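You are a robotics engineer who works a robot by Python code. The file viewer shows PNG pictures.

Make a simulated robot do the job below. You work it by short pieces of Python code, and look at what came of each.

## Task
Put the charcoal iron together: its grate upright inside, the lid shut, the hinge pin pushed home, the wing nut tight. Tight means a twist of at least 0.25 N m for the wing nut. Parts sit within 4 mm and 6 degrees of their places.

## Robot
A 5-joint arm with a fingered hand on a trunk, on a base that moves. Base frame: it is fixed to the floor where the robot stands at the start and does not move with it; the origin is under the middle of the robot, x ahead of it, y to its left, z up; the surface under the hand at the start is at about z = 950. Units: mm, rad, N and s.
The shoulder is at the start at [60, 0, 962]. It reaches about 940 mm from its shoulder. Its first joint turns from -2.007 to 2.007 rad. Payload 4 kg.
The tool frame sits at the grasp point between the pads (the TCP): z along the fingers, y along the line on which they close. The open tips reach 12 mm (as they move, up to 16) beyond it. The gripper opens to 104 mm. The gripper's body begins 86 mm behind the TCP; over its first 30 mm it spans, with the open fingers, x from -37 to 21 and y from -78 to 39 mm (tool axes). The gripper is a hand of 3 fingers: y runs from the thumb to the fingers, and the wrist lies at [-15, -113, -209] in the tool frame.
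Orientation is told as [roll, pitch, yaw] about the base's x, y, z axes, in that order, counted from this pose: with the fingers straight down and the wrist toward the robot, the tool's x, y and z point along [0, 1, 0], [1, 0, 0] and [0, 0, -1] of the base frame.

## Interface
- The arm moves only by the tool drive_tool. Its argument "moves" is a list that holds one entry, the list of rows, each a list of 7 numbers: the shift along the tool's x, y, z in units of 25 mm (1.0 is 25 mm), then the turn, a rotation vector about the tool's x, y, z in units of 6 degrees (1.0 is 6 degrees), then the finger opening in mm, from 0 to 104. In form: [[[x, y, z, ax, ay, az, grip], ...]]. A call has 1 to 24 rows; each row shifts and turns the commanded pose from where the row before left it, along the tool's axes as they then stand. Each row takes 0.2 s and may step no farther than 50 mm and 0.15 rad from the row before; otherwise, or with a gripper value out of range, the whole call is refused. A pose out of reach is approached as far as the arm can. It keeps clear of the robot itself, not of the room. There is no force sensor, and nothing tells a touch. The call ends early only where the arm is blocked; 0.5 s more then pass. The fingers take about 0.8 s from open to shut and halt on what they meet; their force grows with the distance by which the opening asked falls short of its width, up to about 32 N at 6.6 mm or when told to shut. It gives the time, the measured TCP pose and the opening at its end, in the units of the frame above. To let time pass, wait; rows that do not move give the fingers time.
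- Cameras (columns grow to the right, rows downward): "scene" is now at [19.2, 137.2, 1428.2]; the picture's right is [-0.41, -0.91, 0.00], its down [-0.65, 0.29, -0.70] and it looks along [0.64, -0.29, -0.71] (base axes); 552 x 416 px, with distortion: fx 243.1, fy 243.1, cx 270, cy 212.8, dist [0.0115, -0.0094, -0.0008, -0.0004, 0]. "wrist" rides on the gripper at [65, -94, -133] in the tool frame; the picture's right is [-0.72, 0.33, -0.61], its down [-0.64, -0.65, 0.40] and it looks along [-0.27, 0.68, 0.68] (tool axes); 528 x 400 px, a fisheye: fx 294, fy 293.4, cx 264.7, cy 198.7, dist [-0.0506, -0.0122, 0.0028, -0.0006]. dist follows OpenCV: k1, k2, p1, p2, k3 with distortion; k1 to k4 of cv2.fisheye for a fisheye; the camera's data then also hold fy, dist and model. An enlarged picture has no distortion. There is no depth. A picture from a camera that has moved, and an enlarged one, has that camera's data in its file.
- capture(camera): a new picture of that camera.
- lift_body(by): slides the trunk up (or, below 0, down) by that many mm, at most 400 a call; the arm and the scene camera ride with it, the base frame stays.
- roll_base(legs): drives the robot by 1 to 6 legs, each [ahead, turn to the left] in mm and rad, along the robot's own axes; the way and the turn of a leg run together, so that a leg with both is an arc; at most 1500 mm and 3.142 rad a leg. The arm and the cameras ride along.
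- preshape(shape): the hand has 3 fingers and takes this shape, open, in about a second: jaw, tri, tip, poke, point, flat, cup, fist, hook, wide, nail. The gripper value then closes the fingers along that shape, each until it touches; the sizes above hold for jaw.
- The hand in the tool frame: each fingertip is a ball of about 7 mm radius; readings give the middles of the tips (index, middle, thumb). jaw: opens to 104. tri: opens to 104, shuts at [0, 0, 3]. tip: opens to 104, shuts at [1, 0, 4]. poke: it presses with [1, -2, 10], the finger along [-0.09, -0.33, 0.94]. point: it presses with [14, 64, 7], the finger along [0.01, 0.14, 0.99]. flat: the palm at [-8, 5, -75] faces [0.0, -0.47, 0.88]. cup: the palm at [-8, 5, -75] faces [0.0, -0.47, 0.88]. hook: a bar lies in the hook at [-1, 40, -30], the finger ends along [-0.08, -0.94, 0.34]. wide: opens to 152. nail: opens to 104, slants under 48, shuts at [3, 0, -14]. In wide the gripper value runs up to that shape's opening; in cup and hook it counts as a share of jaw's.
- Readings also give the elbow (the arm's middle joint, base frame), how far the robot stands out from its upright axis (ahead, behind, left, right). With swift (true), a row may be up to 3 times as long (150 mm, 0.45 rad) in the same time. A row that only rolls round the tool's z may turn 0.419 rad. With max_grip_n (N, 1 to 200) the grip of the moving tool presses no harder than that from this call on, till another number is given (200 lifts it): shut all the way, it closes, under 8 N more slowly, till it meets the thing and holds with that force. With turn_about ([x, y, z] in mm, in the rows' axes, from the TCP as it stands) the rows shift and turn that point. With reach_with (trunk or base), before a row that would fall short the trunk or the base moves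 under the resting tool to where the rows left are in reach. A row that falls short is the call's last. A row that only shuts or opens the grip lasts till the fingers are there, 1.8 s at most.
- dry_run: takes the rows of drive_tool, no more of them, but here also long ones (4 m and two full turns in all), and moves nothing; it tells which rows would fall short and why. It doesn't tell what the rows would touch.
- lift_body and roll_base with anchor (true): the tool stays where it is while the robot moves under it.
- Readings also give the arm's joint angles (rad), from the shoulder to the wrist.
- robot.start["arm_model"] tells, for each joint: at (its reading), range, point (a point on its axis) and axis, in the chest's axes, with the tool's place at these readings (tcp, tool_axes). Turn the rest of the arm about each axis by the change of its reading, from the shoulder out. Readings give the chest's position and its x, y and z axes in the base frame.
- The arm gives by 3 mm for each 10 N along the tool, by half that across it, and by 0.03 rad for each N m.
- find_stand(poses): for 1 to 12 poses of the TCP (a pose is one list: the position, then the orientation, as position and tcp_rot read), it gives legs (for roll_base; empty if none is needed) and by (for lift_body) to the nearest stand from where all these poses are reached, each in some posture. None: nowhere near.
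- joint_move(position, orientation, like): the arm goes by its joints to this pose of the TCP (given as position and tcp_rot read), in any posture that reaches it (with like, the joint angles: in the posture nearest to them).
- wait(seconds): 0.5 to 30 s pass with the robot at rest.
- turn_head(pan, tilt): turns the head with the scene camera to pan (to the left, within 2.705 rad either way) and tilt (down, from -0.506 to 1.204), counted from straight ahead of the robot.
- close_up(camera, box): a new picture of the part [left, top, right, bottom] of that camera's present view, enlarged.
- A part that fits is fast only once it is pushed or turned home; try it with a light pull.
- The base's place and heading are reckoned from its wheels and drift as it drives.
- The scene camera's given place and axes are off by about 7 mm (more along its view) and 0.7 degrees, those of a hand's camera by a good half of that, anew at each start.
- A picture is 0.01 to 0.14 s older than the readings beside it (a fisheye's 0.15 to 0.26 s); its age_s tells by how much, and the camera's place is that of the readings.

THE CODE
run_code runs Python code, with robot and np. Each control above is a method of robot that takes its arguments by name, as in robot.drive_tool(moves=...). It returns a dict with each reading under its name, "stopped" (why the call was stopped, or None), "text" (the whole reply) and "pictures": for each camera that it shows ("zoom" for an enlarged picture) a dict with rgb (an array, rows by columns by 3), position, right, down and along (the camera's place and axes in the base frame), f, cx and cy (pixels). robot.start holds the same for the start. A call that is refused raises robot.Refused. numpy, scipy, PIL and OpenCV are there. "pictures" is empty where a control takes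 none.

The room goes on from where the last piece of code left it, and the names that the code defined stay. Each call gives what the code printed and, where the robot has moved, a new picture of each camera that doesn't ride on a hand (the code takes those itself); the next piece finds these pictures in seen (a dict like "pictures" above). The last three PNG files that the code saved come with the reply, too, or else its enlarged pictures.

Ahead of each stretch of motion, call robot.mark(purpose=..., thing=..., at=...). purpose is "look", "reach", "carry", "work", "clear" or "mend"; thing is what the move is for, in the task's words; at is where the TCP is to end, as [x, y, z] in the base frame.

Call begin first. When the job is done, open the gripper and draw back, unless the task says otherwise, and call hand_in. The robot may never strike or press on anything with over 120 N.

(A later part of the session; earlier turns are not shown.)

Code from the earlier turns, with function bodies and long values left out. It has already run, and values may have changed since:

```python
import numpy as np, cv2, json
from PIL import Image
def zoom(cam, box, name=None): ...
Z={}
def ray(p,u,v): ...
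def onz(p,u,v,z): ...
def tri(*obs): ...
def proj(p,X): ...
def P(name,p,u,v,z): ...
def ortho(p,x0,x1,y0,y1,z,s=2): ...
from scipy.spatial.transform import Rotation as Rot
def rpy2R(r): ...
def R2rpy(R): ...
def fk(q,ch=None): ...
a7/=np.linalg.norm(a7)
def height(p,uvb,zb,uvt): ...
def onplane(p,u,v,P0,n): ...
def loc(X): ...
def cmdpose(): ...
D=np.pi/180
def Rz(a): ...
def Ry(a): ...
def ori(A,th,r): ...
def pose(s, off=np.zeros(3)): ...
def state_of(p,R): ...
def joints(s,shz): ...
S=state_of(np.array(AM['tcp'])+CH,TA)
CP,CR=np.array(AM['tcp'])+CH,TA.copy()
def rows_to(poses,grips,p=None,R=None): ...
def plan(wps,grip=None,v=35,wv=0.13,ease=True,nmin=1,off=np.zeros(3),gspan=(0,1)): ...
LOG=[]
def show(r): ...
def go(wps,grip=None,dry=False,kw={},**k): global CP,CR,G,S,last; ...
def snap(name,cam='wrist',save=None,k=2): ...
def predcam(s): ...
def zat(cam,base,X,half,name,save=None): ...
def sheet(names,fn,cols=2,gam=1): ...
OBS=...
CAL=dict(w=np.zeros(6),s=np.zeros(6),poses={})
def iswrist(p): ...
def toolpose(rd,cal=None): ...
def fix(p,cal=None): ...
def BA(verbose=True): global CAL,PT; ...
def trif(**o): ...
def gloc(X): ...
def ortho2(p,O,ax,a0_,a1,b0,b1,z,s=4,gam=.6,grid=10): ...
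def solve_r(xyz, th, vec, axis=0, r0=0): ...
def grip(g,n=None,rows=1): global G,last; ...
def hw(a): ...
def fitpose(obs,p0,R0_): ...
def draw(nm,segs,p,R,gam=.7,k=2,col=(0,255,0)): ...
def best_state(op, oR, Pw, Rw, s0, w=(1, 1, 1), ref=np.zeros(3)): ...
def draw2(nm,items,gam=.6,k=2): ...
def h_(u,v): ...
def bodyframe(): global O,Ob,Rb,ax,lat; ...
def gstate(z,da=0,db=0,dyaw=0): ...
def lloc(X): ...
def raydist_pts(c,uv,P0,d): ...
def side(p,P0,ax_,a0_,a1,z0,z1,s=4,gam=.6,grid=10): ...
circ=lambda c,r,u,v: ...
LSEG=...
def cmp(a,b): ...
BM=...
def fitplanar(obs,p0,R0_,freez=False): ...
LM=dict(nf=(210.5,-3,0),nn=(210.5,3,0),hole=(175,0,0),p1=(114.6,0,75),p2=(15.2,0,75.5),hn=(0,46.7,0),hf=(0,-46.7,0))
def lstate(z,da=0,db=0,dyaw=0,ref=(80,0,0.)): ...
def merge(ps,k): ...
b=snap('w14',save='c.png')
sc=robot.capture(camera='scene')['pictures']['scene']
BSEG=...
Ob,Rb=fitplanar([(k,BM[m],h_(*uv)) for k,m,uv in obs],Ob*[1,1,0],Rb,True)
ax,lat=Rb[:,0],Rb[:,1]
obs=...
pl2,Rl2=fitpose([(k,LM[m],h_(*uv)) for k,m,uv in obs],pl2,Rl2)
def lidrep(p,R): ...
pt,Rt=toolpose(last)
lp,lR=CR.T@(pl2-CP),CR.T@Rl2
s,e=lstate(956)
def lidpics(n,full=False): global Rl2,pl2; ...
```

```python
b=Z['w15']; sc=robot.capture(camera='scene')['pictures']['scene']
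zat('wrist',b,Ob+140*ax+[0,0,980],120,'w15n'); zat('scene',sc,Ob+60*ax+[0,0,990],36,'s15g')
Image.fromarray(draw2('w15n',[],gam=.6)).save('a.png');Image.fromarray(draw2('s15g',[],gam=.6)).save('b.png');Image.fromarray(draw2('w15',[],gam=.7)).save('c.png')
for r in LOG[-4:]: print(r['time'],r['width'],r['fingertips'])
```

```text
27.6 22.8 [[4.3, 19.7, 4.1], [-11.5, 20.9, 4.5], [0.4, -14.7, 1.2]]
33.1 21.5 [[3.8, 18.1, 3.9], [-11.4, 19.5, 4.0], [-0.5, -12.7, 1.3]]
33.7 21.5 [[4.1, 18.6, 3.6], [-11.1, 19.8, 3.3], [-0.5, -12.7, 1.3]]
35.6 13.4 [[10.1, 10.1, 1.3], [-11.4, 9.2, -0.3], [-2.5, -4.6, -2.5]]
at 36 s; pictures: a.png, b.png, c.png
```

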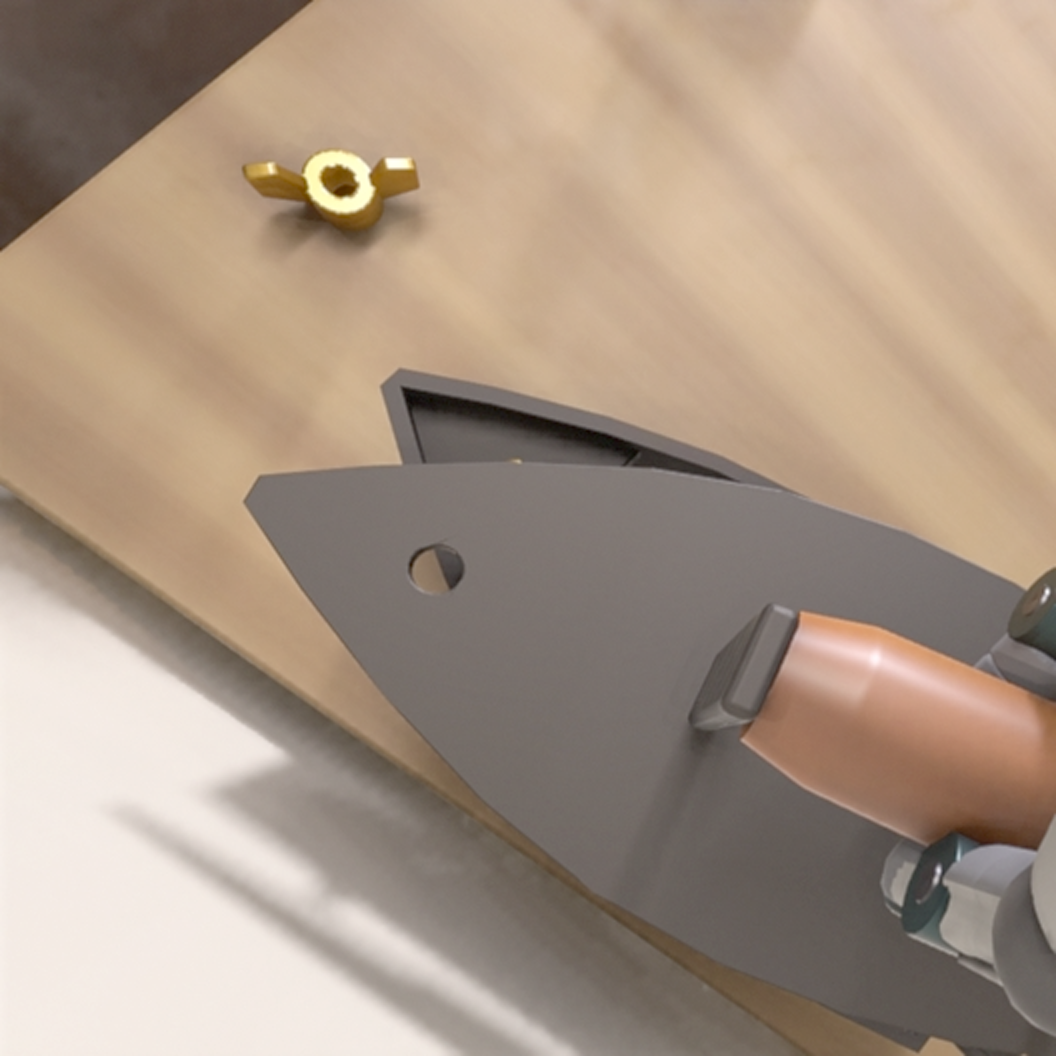

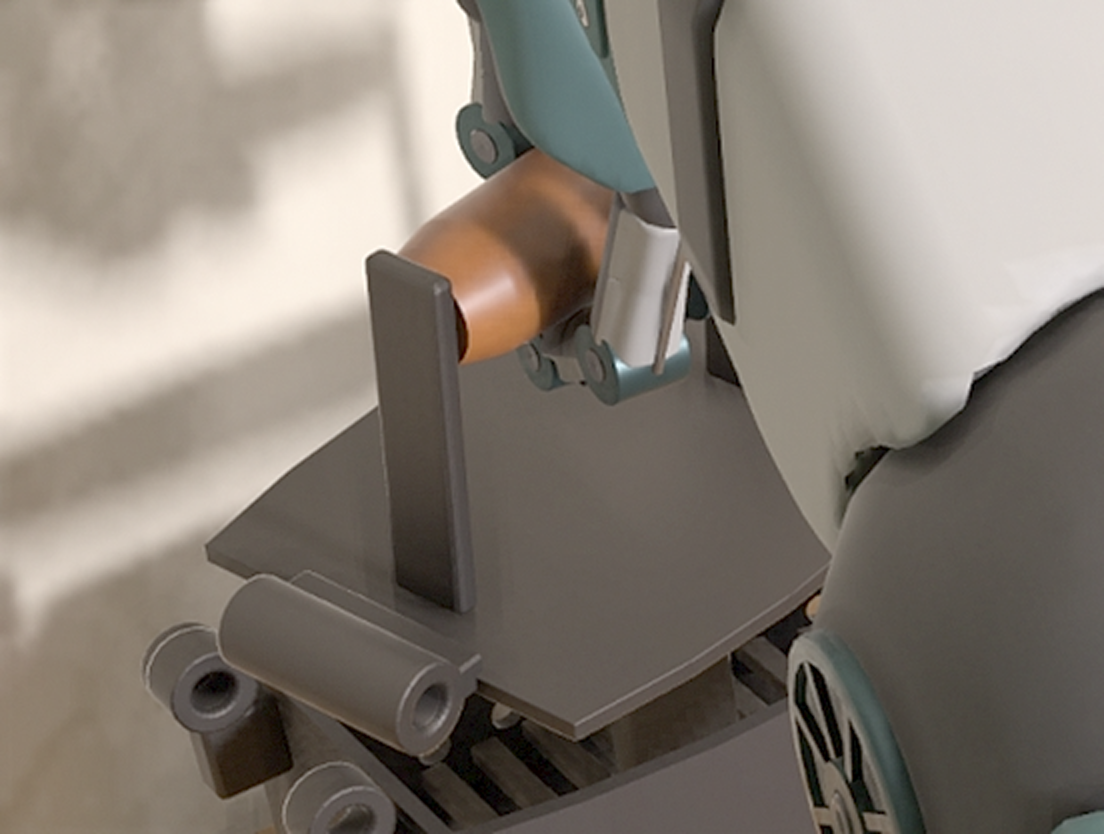

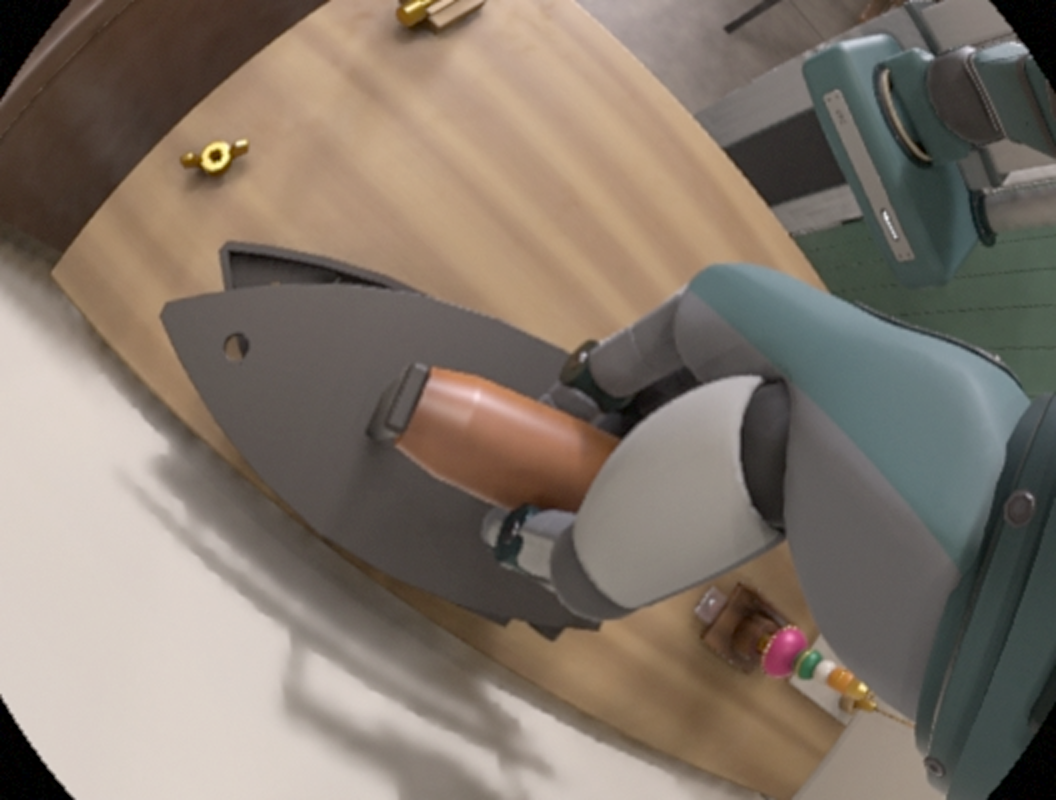

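```python
OBS['nut']['w15n']=h_(338,182)
OBS['lid15']=dict(w15k=h_(708,531),s15k=h_(337,163))
OBS['hfo2']=dict(w15k=h_(246,503),w10a=h_(664,63))
BA(False); print(CAL['poses'][35.6]); print({k:PT[k].round(1) for k in ('kf2','kn2','stud2','lid15','nut','hfo2')})
BM.update(nose_n=(210.5,-2.9,930),nose_f=(210.5,2.9,930),nose_in=(207.2,0,930))
obs=[('w15h','nose_n',(269,295)),('w15h','nose_f',(215,345)),('w15k','hfo',(246,503)),('s10g','stud',(917,123)),('s14k','hno',(731,711)),('s14k','kf',(351,454)),('s14k','kn',(578,674)),('w14h','stud',(617,572))]
Ob,Rb=fitplanar([(k,BM[m],h_(*uv)) for k,m,uv in obs],Ob*[1,1,0],Rb,True); ax,lat=Rb[:,0],Rb[:,1]; O=Ob.copy(); print(Ob,np.arctan2(lat[1],lat[0]))
obs=[('w15n','nf',(261,477)),('w15n','nn',(245,501)),('w15h','hole',(369,843)),('w15n','p1',(761,660)),('w15k','hn',(708,531)),('s15k','hn',(337,163)),('s15k','hf',(941,457)),('s15k','kn',(706,431)),('s15g','p2',(408,268))]
pl2,Rl2=fitpose([(k,LM[m],h_(*uv)) for k,m,uv in obs],pl2,Rl2)
lidrep(pl2,Rl2)
lp,lR=CR.T@(pl2-CP),CR.T@Rl2; print('handle centre in tool',lp+lR@[65,0,65.3],'roll axis in lid',lR.T@a7,'tool err',toolpose(last)[0]-CP)
s,e=lstate(955); print(s,s[3]/D,e/D,S,joints(s,962))
```

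```text
cost 51.61754395119376 w [ 0.365 -0.625  2.3    0.002  0.004  0.002] s [ 1.112  2.612  4.558 -0.001  0.006 -0.011]
('nose_n', 'w1nose', array([0.6, 3.8]))
('scr1', 'w3grate', array([-3.2,  0.3]))
('lid15', 's15k', array([-9.2, -0.7]))
('hfo2', 'w10a', array([-0.2,  2.9]))
('tip0', 'w2lidn', array([-0.6, -4.6]))
[-0.249 -0.19  -0.578  0.    -0.     0.   ]
{'kf2': array([697.9, 107.4, 932.9]), 'kn2': array([641.6,  90.5, 933.9]), 'stud2': array([726.8, -80.9, 946.1]), 'lid15': array([693.5, 103.8, 972.5]), 'nut': array([ 721.1, -185.4,  861.7]), 'hfo2': array([722.5,  99.7, 929.7])}
res mm [-0.1  0.1 -0.  -0.1  0.4  0.5  0.4  1.2  0.  -0.1  0.7 -0.4  0.1 -0.1  0.2  0.8] x [-0.449  0.009  0.001 -1.234]
[677.612  87.374  -1.234] 0.2863350222117345
res [ -1.3  -0.6  -1.2   0.9   0.3  -0.4  -3.2   1.4   1.2 -17.3   2.4  -2.9 -11.7   2.7 -11.   -0.2   0.2   0.5]
hole [170.977  24.837 956.036] knuckle [ -8.218 -30.802 971.99 ] rot [ 3.761  4.884 17.021]
handle centre in tool [  1.098   7.761 -21.299] roll axis in lid [ 0.036 -0.139 -0.99 ] tool err [-0.293 -0.442  0.27 ]
[ 713.492   21.884 1005.237    1.698    3.186] 97.3119626024956 [ 0.885  3.752 -0.021] [ 704.244   21.553 1016.252    1.644    2.871] ('far', 708)
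at 36 s; pictures: none, as the robot has not moved
```

```python
del OBS['lid15']
print(robot.dry_run(moves=[[[0,0,0,0,0,0,0]]])['text'])
b=snap('w16'); sc=robot.capture(camera='scene')['pictures']['scene']
print(b['position'],Z['w15']['position'])
zat('wrist',b,Ob+140*ax+[0,0,980],120,'w16n'); zat('wrist',b,Ob+30*lat+[0,0,960],50,'w16k'); zat('scene',sc,Ob+60*ax+[0,0,990],36,'s16g')
for a_,b_ in (('w15n','w16n'),('s15g','s16g')): print(np.abs(cv2.GaussianBlur(Z[a_]['rgb'].astype(float)-Z[b_]['rgb'],(0,0),2)).max())
Image.fromarray(draw2('w16n',[(LSEG,pl2,Rl2,(0,255,0))],gam=.6)).save('a.png');Image.fromarray(draw2('s16g',[(LSEG,pl2,Rl2,(0,255,0))],gam=.6)).save('b.png');Image.fromarray(draw2('w16k',[(LSEG,pl2,Rl2,(0,255,0))],gam=.6)).save('c.png')
```

```text
every row is in reach
fingertips at the last pose, as now bent (base frame): [[700.0, 9.0, 1009.0], [694.0, 29.0, 1011.0], [706.0, 24.0, 1019.0]]
[ 731.5  -42.  1177.4] [ 731.5  -42.  1177.4]
8.148198477152423
1.3985185824286852
at 36 s; pictures: scene, a.png, b.png, c.png
```

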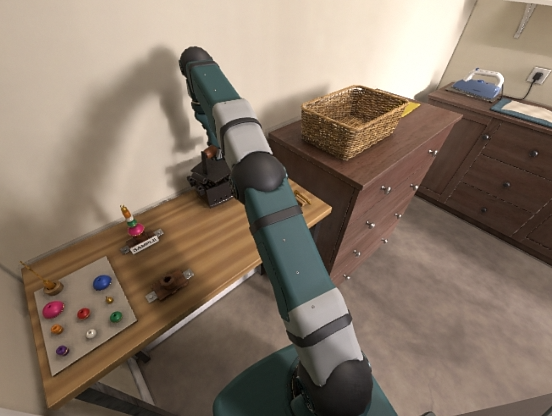

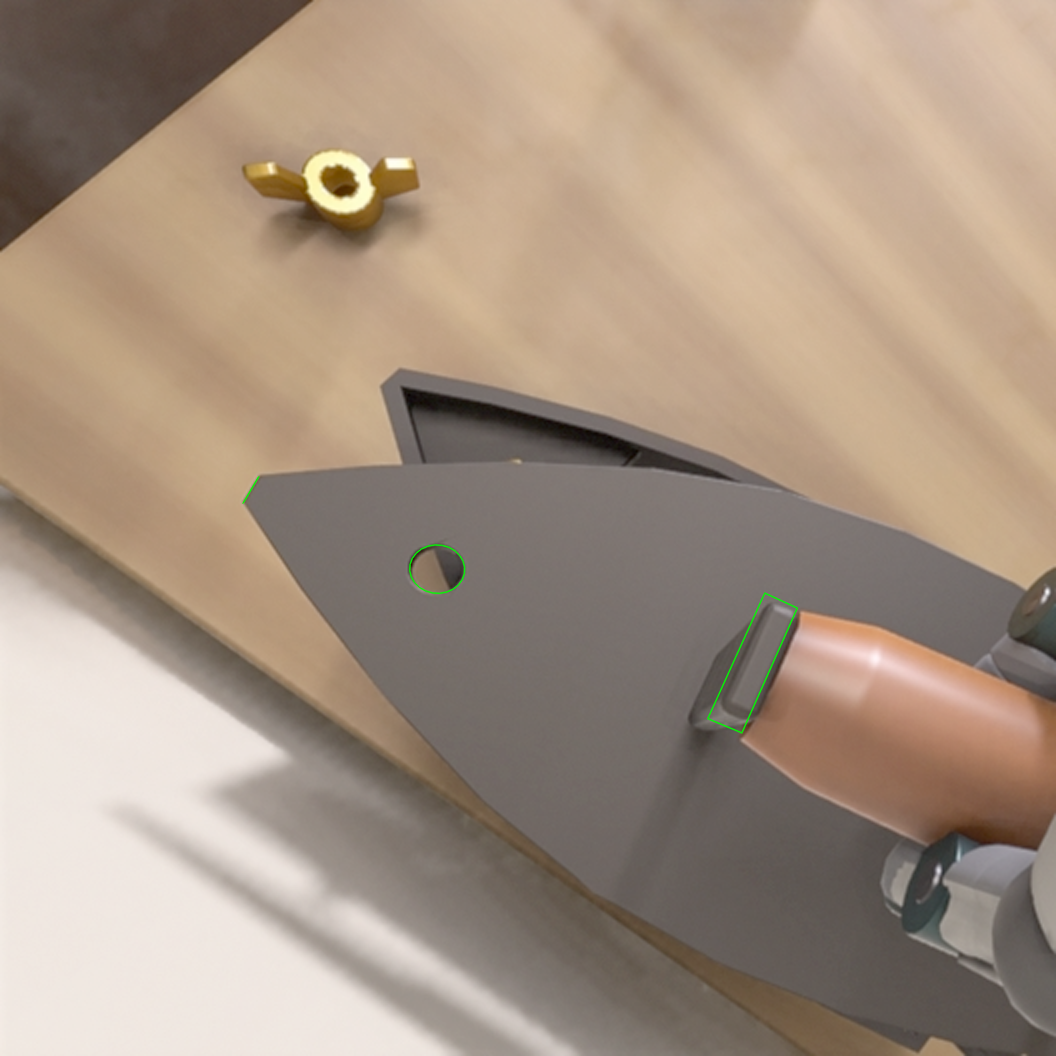

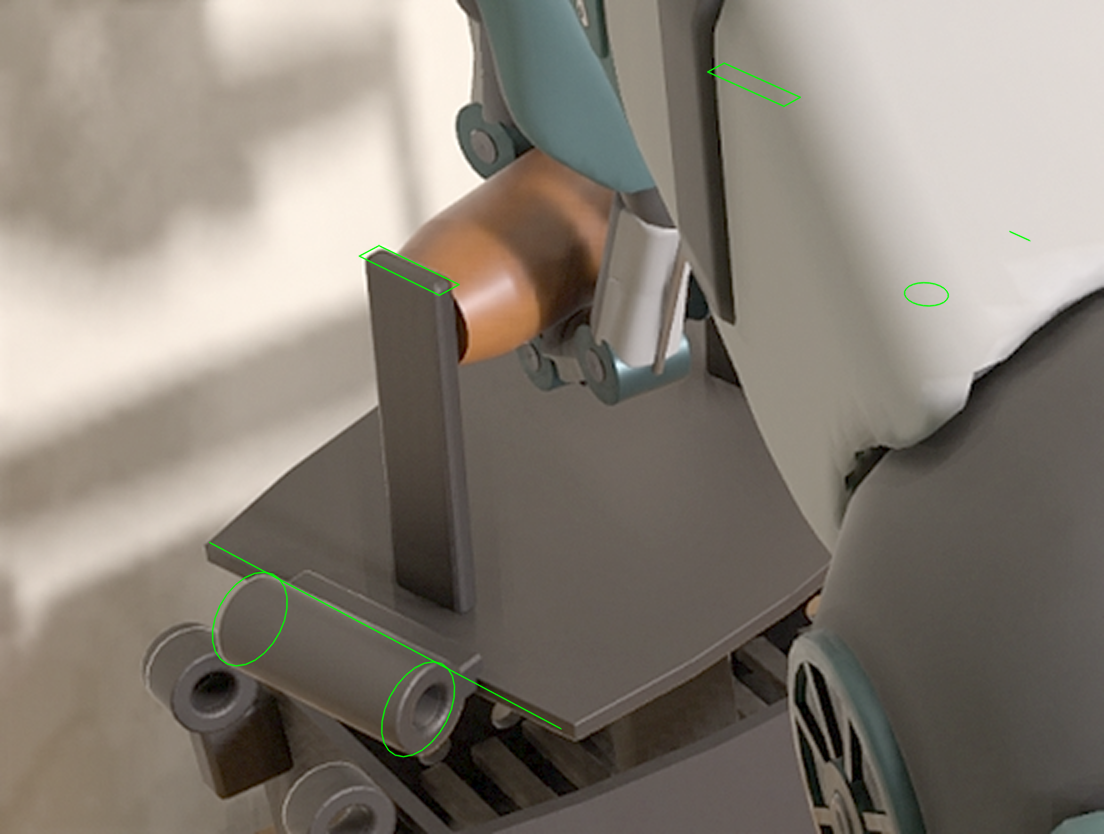

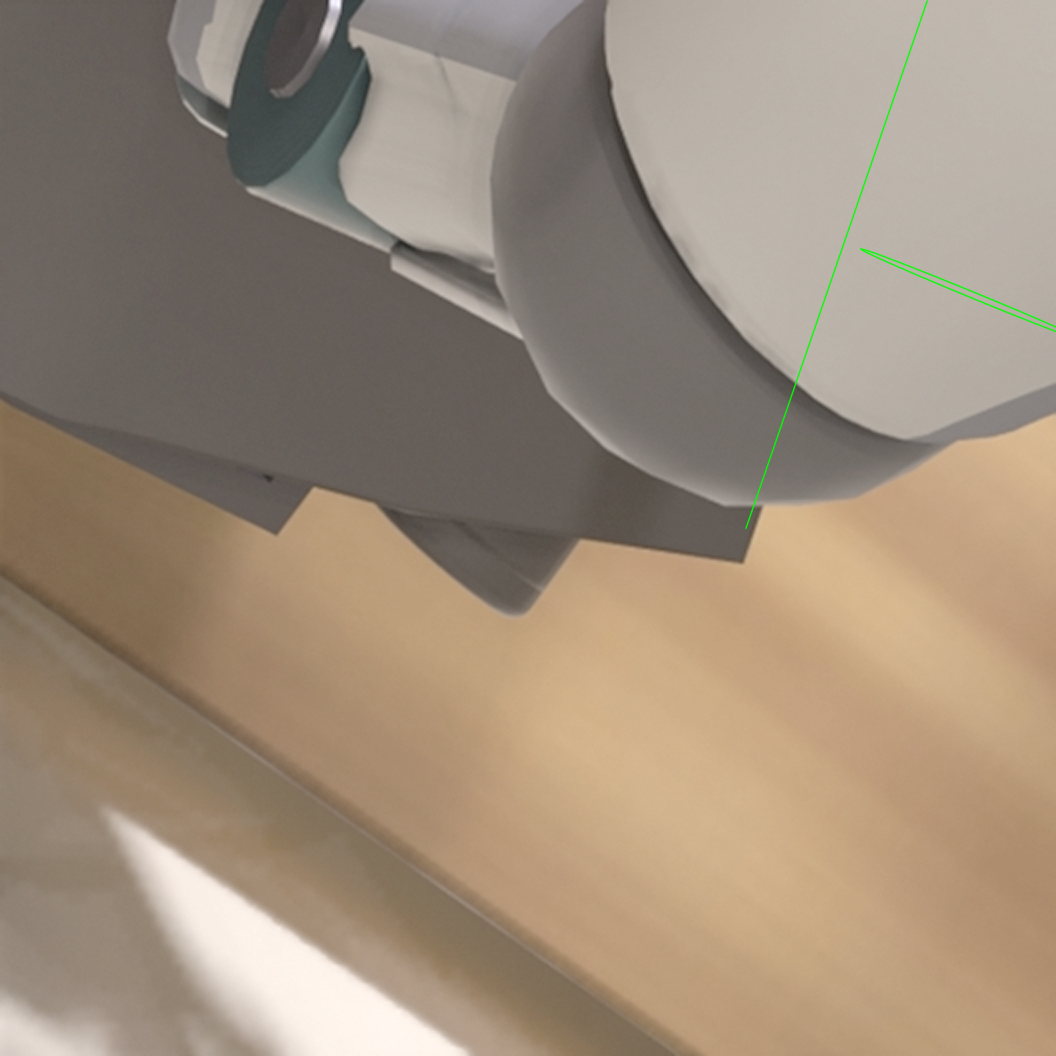

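```python
last=robot.wait(seconds=1.2); LOG.append(last); show(last)
def lidpics(n):
    b=snap('w%d'%n); sc=robot.capture(camera='scene')['pictures']['scene']
    zat('wrist',b,Ob+140*ax+[0,0,975],120,'w%dn'%n); zat('wrist',b,Ob+30*lat+[0,0,950],50,'w%dk'%n); zat('scene',sc,Ob+50*ax+[0,0,980],36,'s%dg'%n)
    p_,R_=CP+CR@lp,CR@lR
    for nm,fn in (('w%dn'%n,'a.png'),('s%dg'%n,'b.png'),('w%dk'%n,'c.png')): Image.fromarray(draw2(nm,[(LSEG,p_,R_,(0,255,0))],gam=.6)).save(fn)
lidpics(17)
```

```text
stopped None t 36.8 pos [703.5, 21.7, 1015.7] rot [-0.023, 0.573, -2.841] w 12.7 chest [1.3, 0.3, 962.6] q [-0.042, 0.846, 0.0, 0.559, 0.0, 1.81, 2.869]
  err [-0.7  0.1 -0.6] [-0.001  0.002  0.002] tips [[8.7, 10.9, 2.5], [-11.0, 8.0, 0.4], [0.3, -4.2, -0.5]]
at 37 s; pictures: scene, a.png, b.png, c.png
```

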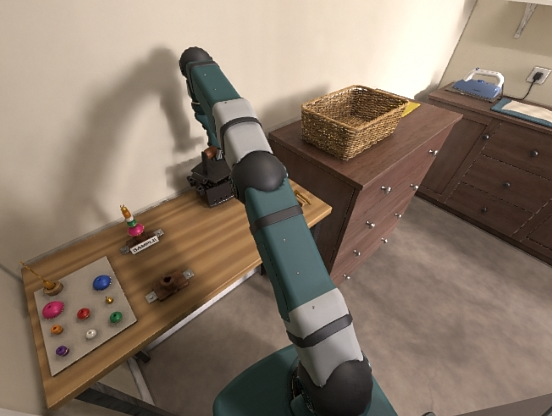

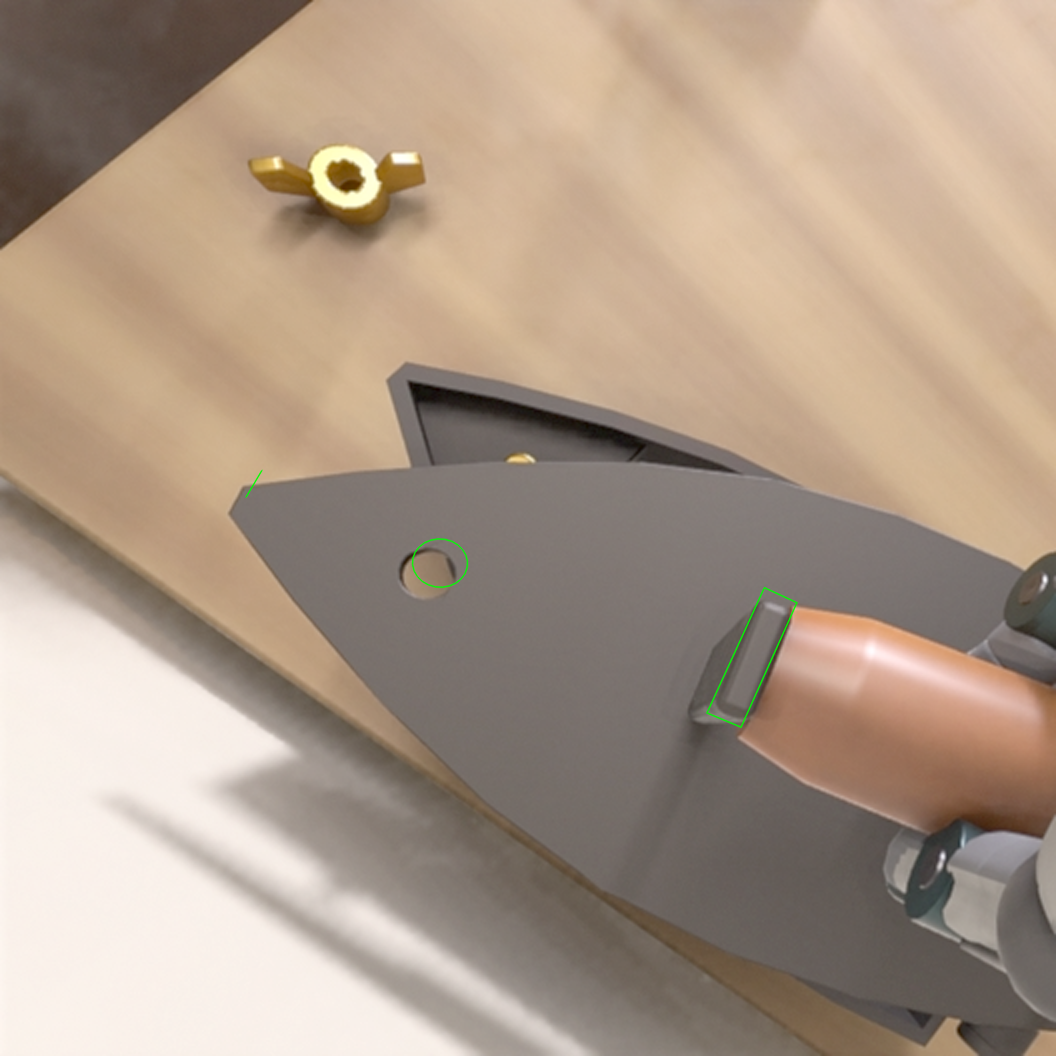

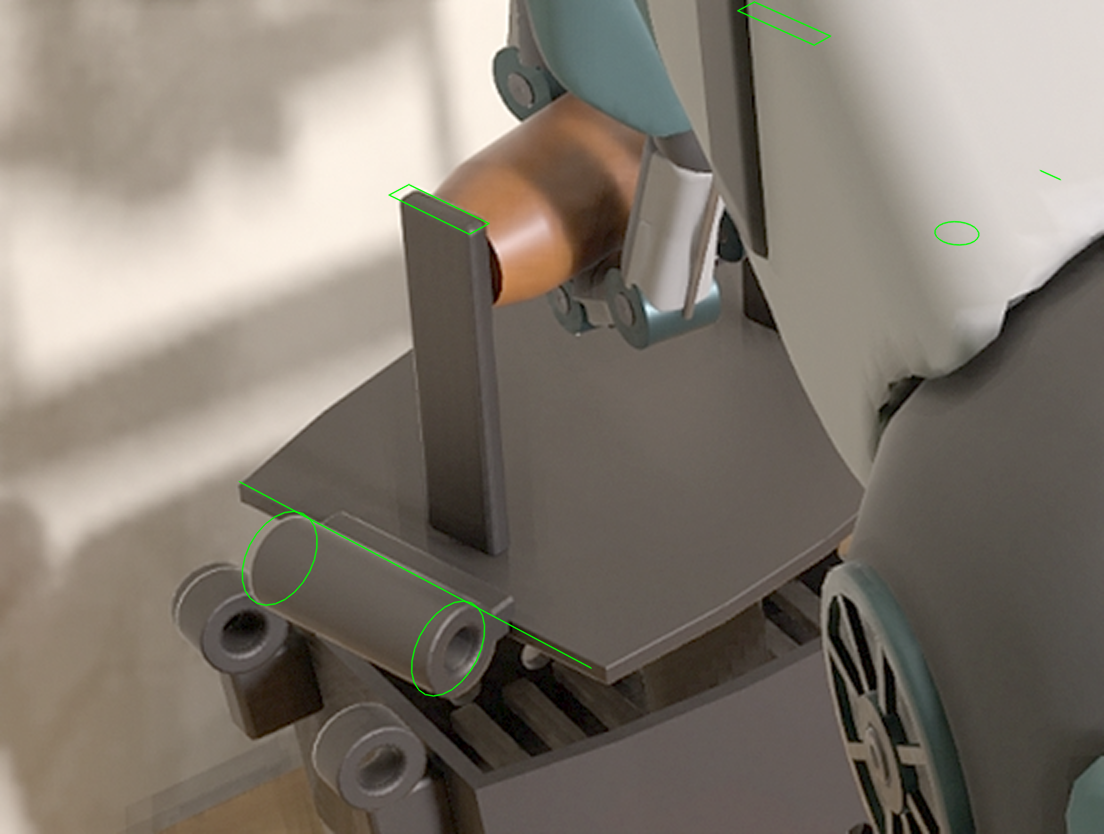

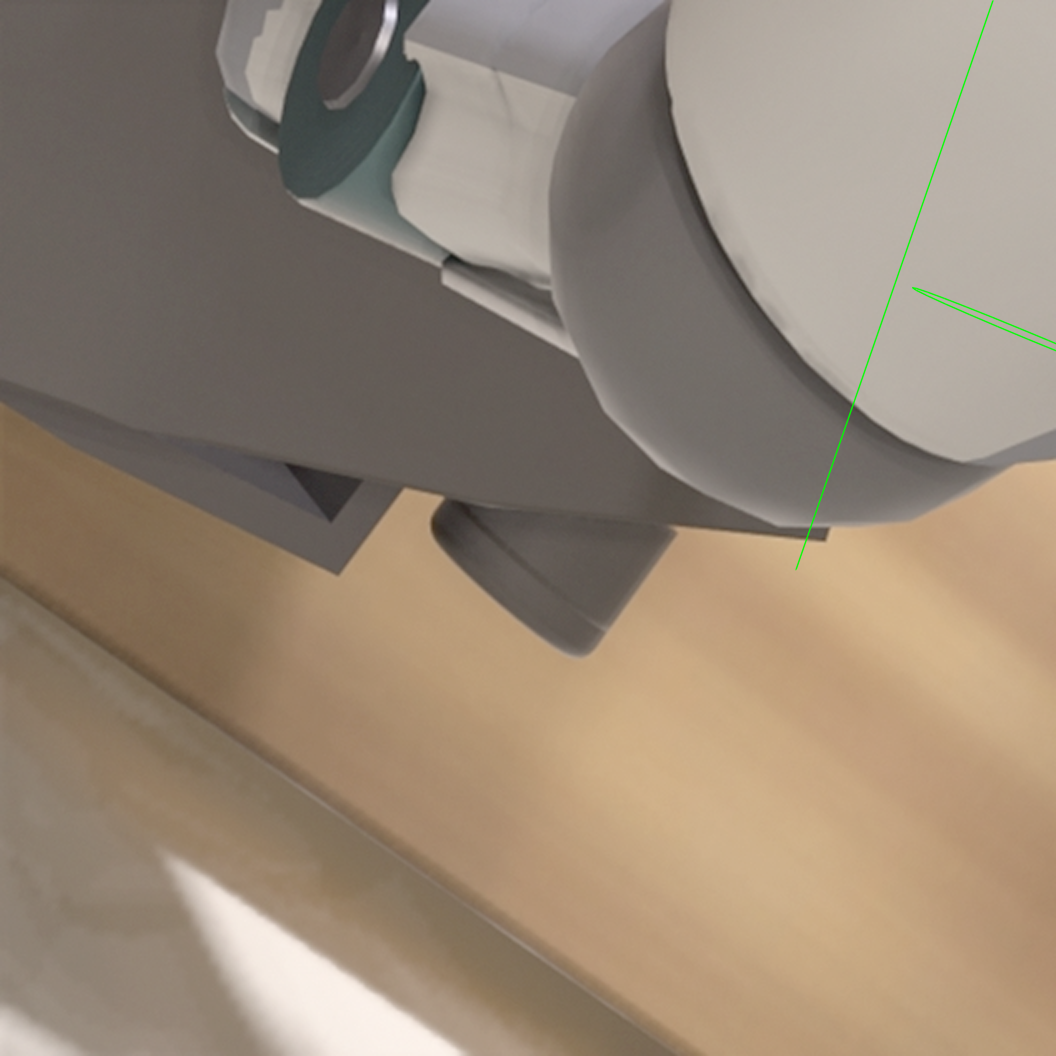

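```python
OBS['nut']['w17n']=h_(345,176)
OBS['lid17']=dict(w17k=h_(826,541),s17g=h_(239,487))
OBS['hfo2']['w17k']=h_(339,575)
BA(False); print(CAL['poses'][36.8]); print({k:PT[k].round(1) for k in ('kf2','kn2','stud2','lid17','nut','hfo2')})
obs=[('w17n','nose_n',(406,362)),('w17n','nose_f',(387,380)),('w17k','hfo',(339,575)),('w15h','nose_n',(269,295)),('w15h','nose_f',(215,345)),('s10g','stud',(917,123)),('s14k','hno',(731,711)),('s14k','kf',(351,454)),('s14k','kn',(578,674)),('w14h','stud',(617,572))]
Ob,Rb=fitplanar([(k,BM[m],h_(*uv)) for k,m,uv in obs],Ob*[1,1,0],Rb,True); ax,lat=Rb[:,0],Rb[:,1]; O=Ob.copy(); print(Ob,np.arctan2(lat[1],lat[0]))
obs=[('w17n','nf',(243,487)),('w17n','nn',(229,514)),('w17n','hole',(427,573)),('w17n','p1',(758,657)),('w17k','hn',(826,541)),('s17g','hn',(239,487)),('s17g','hf',(607,669)),('s17g','kn',(461,649)),('s17g','p2',(443,210))]
pl2,Rl2=fitpose([(k,LM[m],h_(*uv)) for k,m,uv in obs],pl2,Rl2)
lidrep(pl2,Rl2)
lp,lR=CR.T@(pl2-CP),CR.T@Rl2; print('handle centre in tool',lp+lR@[65,0,65.3],'roll axis in lid',lR.T@a7,'tool err',toolpose(last)[0]-CP)
def hstate(z,th,r,da=0,db=0):
    p,R,A=pose([*(Ob+(175+da)*ax+db*lat+[0,0,z]),th,r],lp+lR@[175,0,-2]); return np.r_[p,th,r]
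for z in (953,942):
  for th in (94,96):
    s=hstate(z,th*D,2.98); p,R,A=pose(s); print(s,joints(s,962)); lidrep(p+R@lp,R@lR)
```

```text
cost 44.49567433091026 w [ 0.429 -0.325  2.101  0.002  0.004  0.002] s [ 0.991  2.768  4.589 -0.001  0.006 -0.011]
('nose_n', 'w1nose', array([0.6, 3.8]))
('scr1', 'w3grate', array([-3.1,  0.2]))
('tip0', 'w2lidn', array([-0.7, -4.9]))
('tip1', 'w2lidn', array([-2.2, -2.7]))
[ 0.47   0.097 -0.052  0.    -0.    -0.001]
{'kf2': array([698.1, 107.2, 932.4]), 'kn2': array([641.6,  90.3, 933.6]), 'stud2': array([726.7, -81.1, 946. ]), 'lid17': array([689.2, 101.2, 973.6]), 'nut': array([ 720.9, -185.7,  861.7]), 'hfo2': array([722.2, 100.1, 930.9])}
res mm [-0.1 -0.1 -0.2 -0.2  0.2 -0.3 -0.3 -0.  -0.1 -0.2 -0.2  1.  -0.2 -0.1  0.2 -0.3 -0.2 -0.1  0.5  1.2] x [-0.6    0.187  0.003 -0.975]
[677.013  87.56   -0.975] 0.2889012730531331
res [ 0.2 -0.5 -0.5 -0.1  1.1  0.7  0.1  1.2 -0.1 -0.2  0.7 -1.4 -0.9 -0.7  0.1  0.9  1.3  0.3]
hole [170.696  28.437 958.237] knuckle [ -6.863 -32.814 971.717] rot [ 4.552  4.322 18.8  ]
handle centre in tool [  0.971   7.984 -22.634] roll axis in lid [ 0.021 -0.151 -0.988] tool err [-0.274  0.245 -0.604]
[ 688.356   14.668 1010.157    1.641    2.98 ] (array([-0.04,  0.74,  0.77,  1.71,  2.98]), 672)
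hole [175.   0. 953.] knuckle [ -8.406 -41.002 964.915] rot [ 4.764  3.567 12.401]
[ 690.405   14.746 1011.339    1.676    2.98 ] (array([-0.04,  0.81,  0.65,  1.79,  2.98]), 682)
hole [175.   0. 953.] knuckle [ -8.29  -40.549 967.883] rot [ 2.888  4.27  12.317]
[688.356  14.668 999.157   1.641   2.98 ] (array([-0.04,  0.73,  0.81,  1.67,  2.98]), 667)
hole [175.   0. 942.] knuckle [ -8.406 -41.002 953.915] rot [ 4.764  3.567 12.401]
[ 690.405   14.746 1000.339    1.676    2.98 ] (array([-0.04,  0.79,  0.7 ,  1.75,  2.98]), 677)
hole [175.   0. 942.] knuckle [ -8.29  -40.549 956.883] rot [ 2.888  4.27  12.317]
at 37 s; pictures: none, as the robot has not moved
```

```python
robot.mark(purpose='mend',thing='lid',at=[690,15,1000])
go([hstate(960,95.5*D,2.96,db=4),hstate(957,96*D,2.98),hstate(952,96*D,2.98)],v=7,wv=.03)
def lidpics(n):
    b=snap('w%d'%n); sc=robot.capture(camera='scene')['pictures']['scene']
    zat('wrist',b,Ob+185*ax+[0,0,945],44,'w%dh'%n);zat('wrist',b,Ob+140*ax+[0,0,965],120,'w%dn'%n); zat('wrist',b,Ob+30*lat+[0,0,945],50,'w%dk'%n); zat('scene',sc,Ob+40*ax-10*lat+[0,0,970],36,'s%dg'%n)
    p_,R_=CP+CR@lp,CR@lR
    for nm,fn in (('w%dh'%n,'a.png'),('s%dg'%n,'b.png'),('w%dn'%n,'c.png')): Image.fromarray(draw2(nm,[(LSEG,p_,R_,(0,255,0)),(BSEG,Ob,Rb,(255,0,0))],gam=.6)).save(fn)
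lidpics(18)
```

```text
stopped None t 38.5 pos [689.8, 15.0, 1008.6] rot [-0.021, 0.538, -2.95] w 12.2 chest [1.5, 0.3, 962.6] q [-0.037, 0.798, 0.0, 0.661, 0.0, 1.787, 2.974]
  err [-0.6  0.3 -1.7] [0.    0.004 0.004] tips [[9.1, 9.9, 2.2], [-11.2, 7.8, 1.3], [0.8, -3.8, -0.1]]
at 38 s; pictures: scene, a.png, b.png, c.png
```

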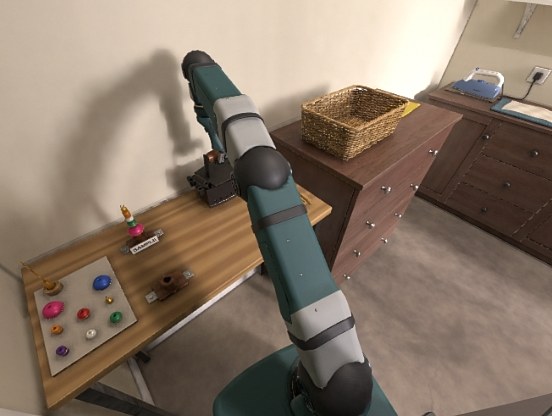

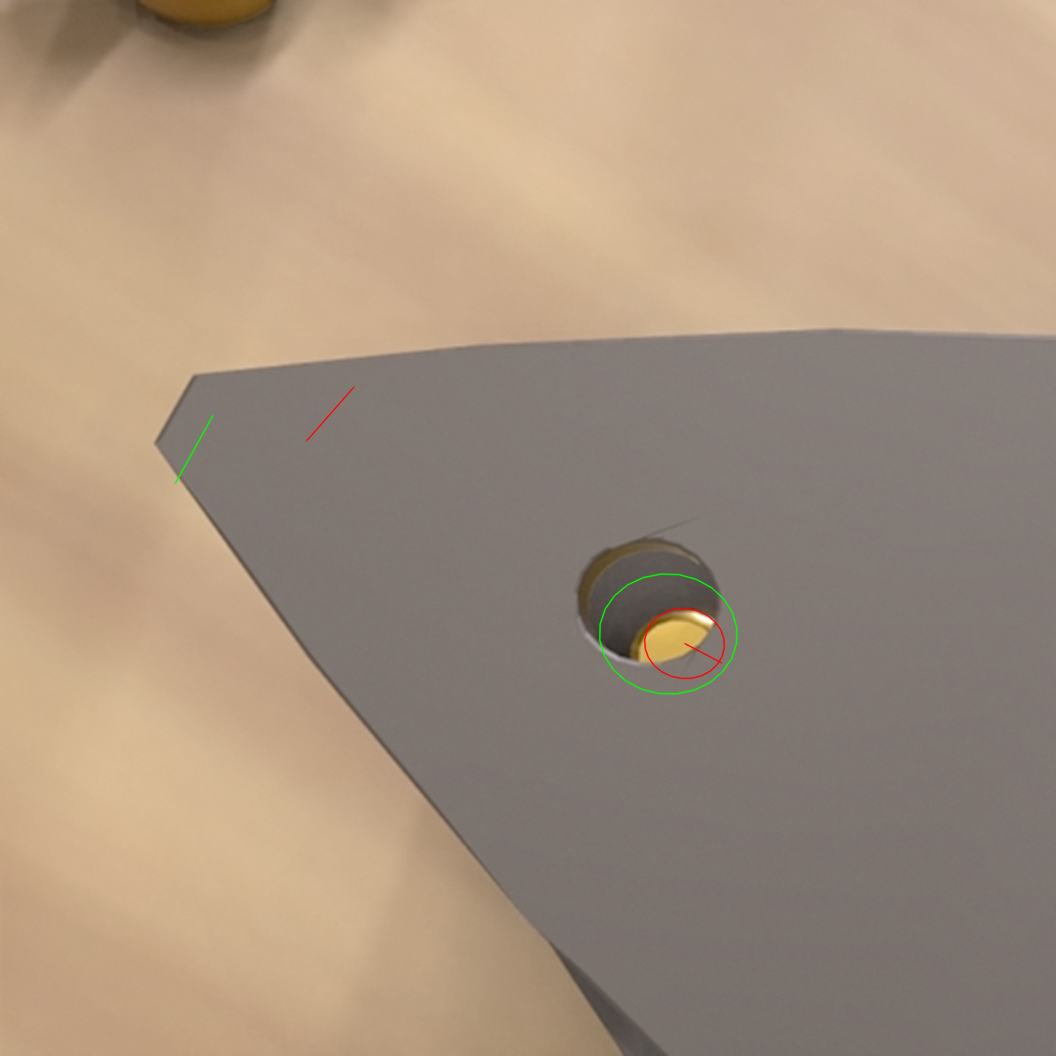

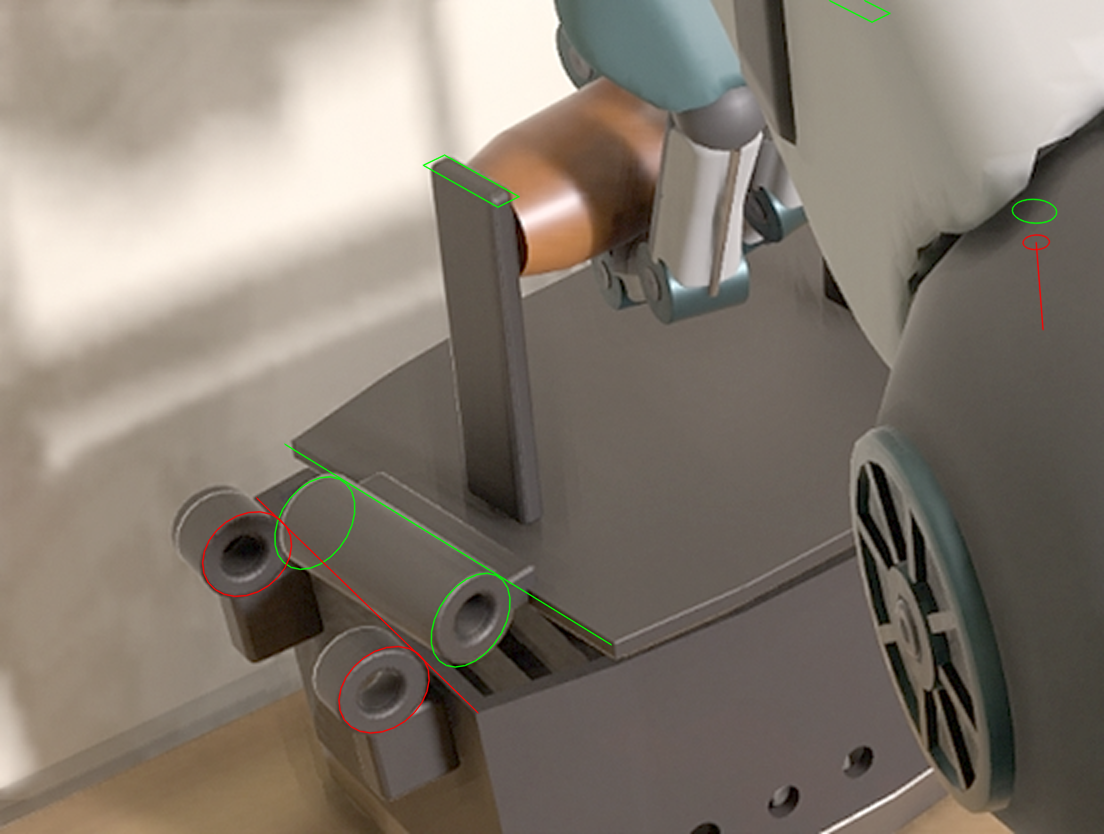

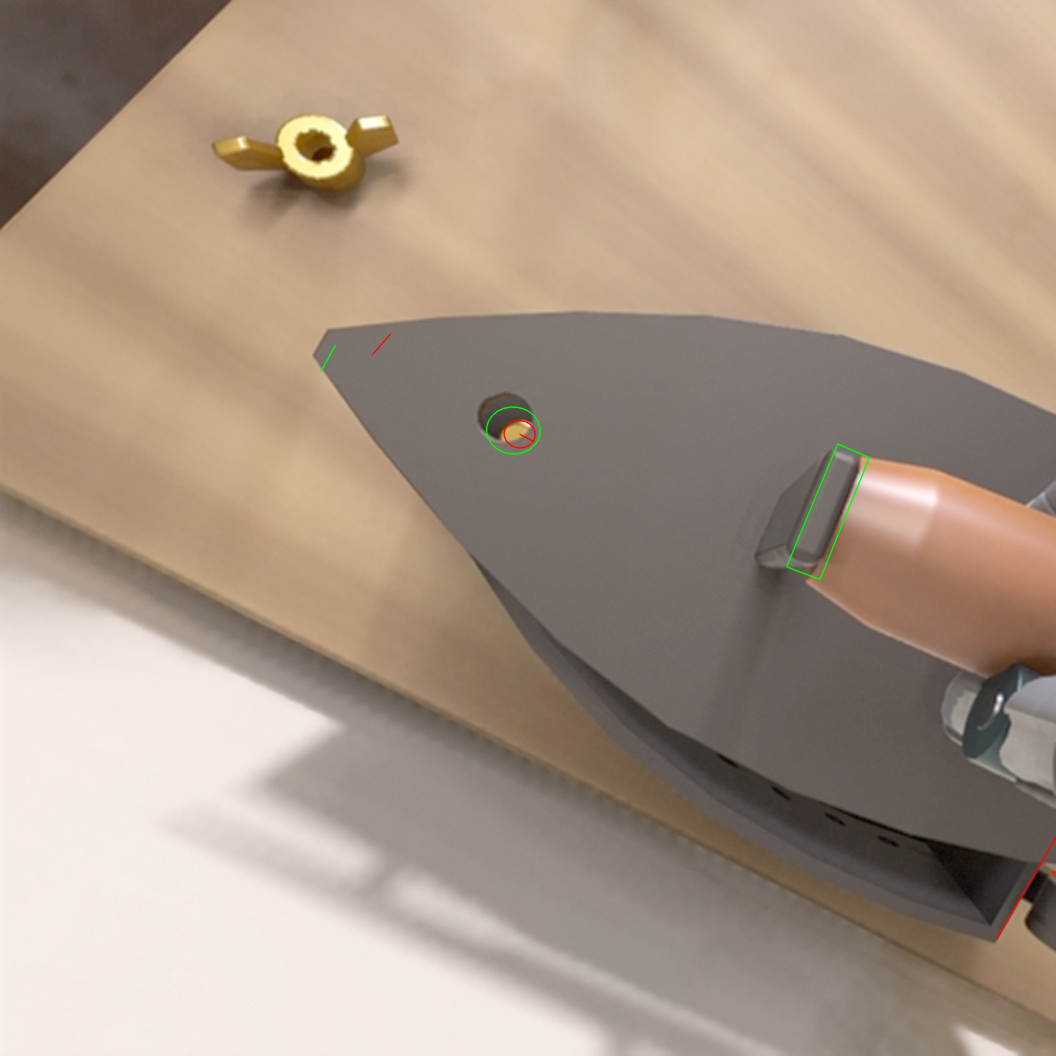

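```python
obs=[('w18h','nf',(194,375)),('w18h','nn',(155,443)),('w18h','hole',(649,600)),('w18n','p1',(833,506)),('s18g','hn',(291,443)),('s18g','hf',(615,643)),('s18g','kn',(474,617)),('s18g','p2',(472,179))]
pl2,Rl2=fitpose([(k,LM[m],h_(*uv)) for k,m,uv in obs],pl2,Rl2); lidrep(pl2,Rl2)
st=onz(fix('w18h'),*h_(675,651),945.6); print('stud',Rb.T@(st-Ob))
lp,lR=CR.T@(pl2-CP),CR.T@Rl2; print('handle centre in tool',lp+lR@[65,0,65.3])
d=Rb.T@(st-Ob); print(hstate(949,96*D,2.98,d[0]-175,d[1])-S)
```

```text
res [-0.5 -0.6 -0.6 -0.2  2.8  1.3 -1.2 -0.5  0.5 -0.5 -0.3 -0.2  0.4  0.8 -0.4  0. ]
hole [176.964  -1.503 953.885] knuckle [ -6.949 -40.03  966.231] rot [ 2.685  3.45  11.711]
stud [175.059   0.97  946.575]
handle centre in tool [  1.606   7.867 -23.134]
[ 1.468  2.398 -4.885  0.     0.   ]
at 38 s; pictures: none, as the robot has not moved
```

```python
go([hstate(950,96*D,2.98,0,1)],v=3,ease=False)
lidpics(19)
```

```text
stopped None t 40.0 pos [692.2, 17.6, 1004.8] rot [-0.021, 0.538, -2.948] w 13.4 chest [1.3, 0.3, 962.6] q [-0.042, 0.803, 0.0, 0.668, 0.0, 1.778, 2.979]
  err [ 0.3  0.4 -1.7] [0.    0.004 0.002] tips [[5.5, 10.0, 1.5], [-11.1, 6.9, -0.4], [2.5, -3.2, -0.2]]
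at 40 s; pictures: scene, a.png, b.png, c.png
```

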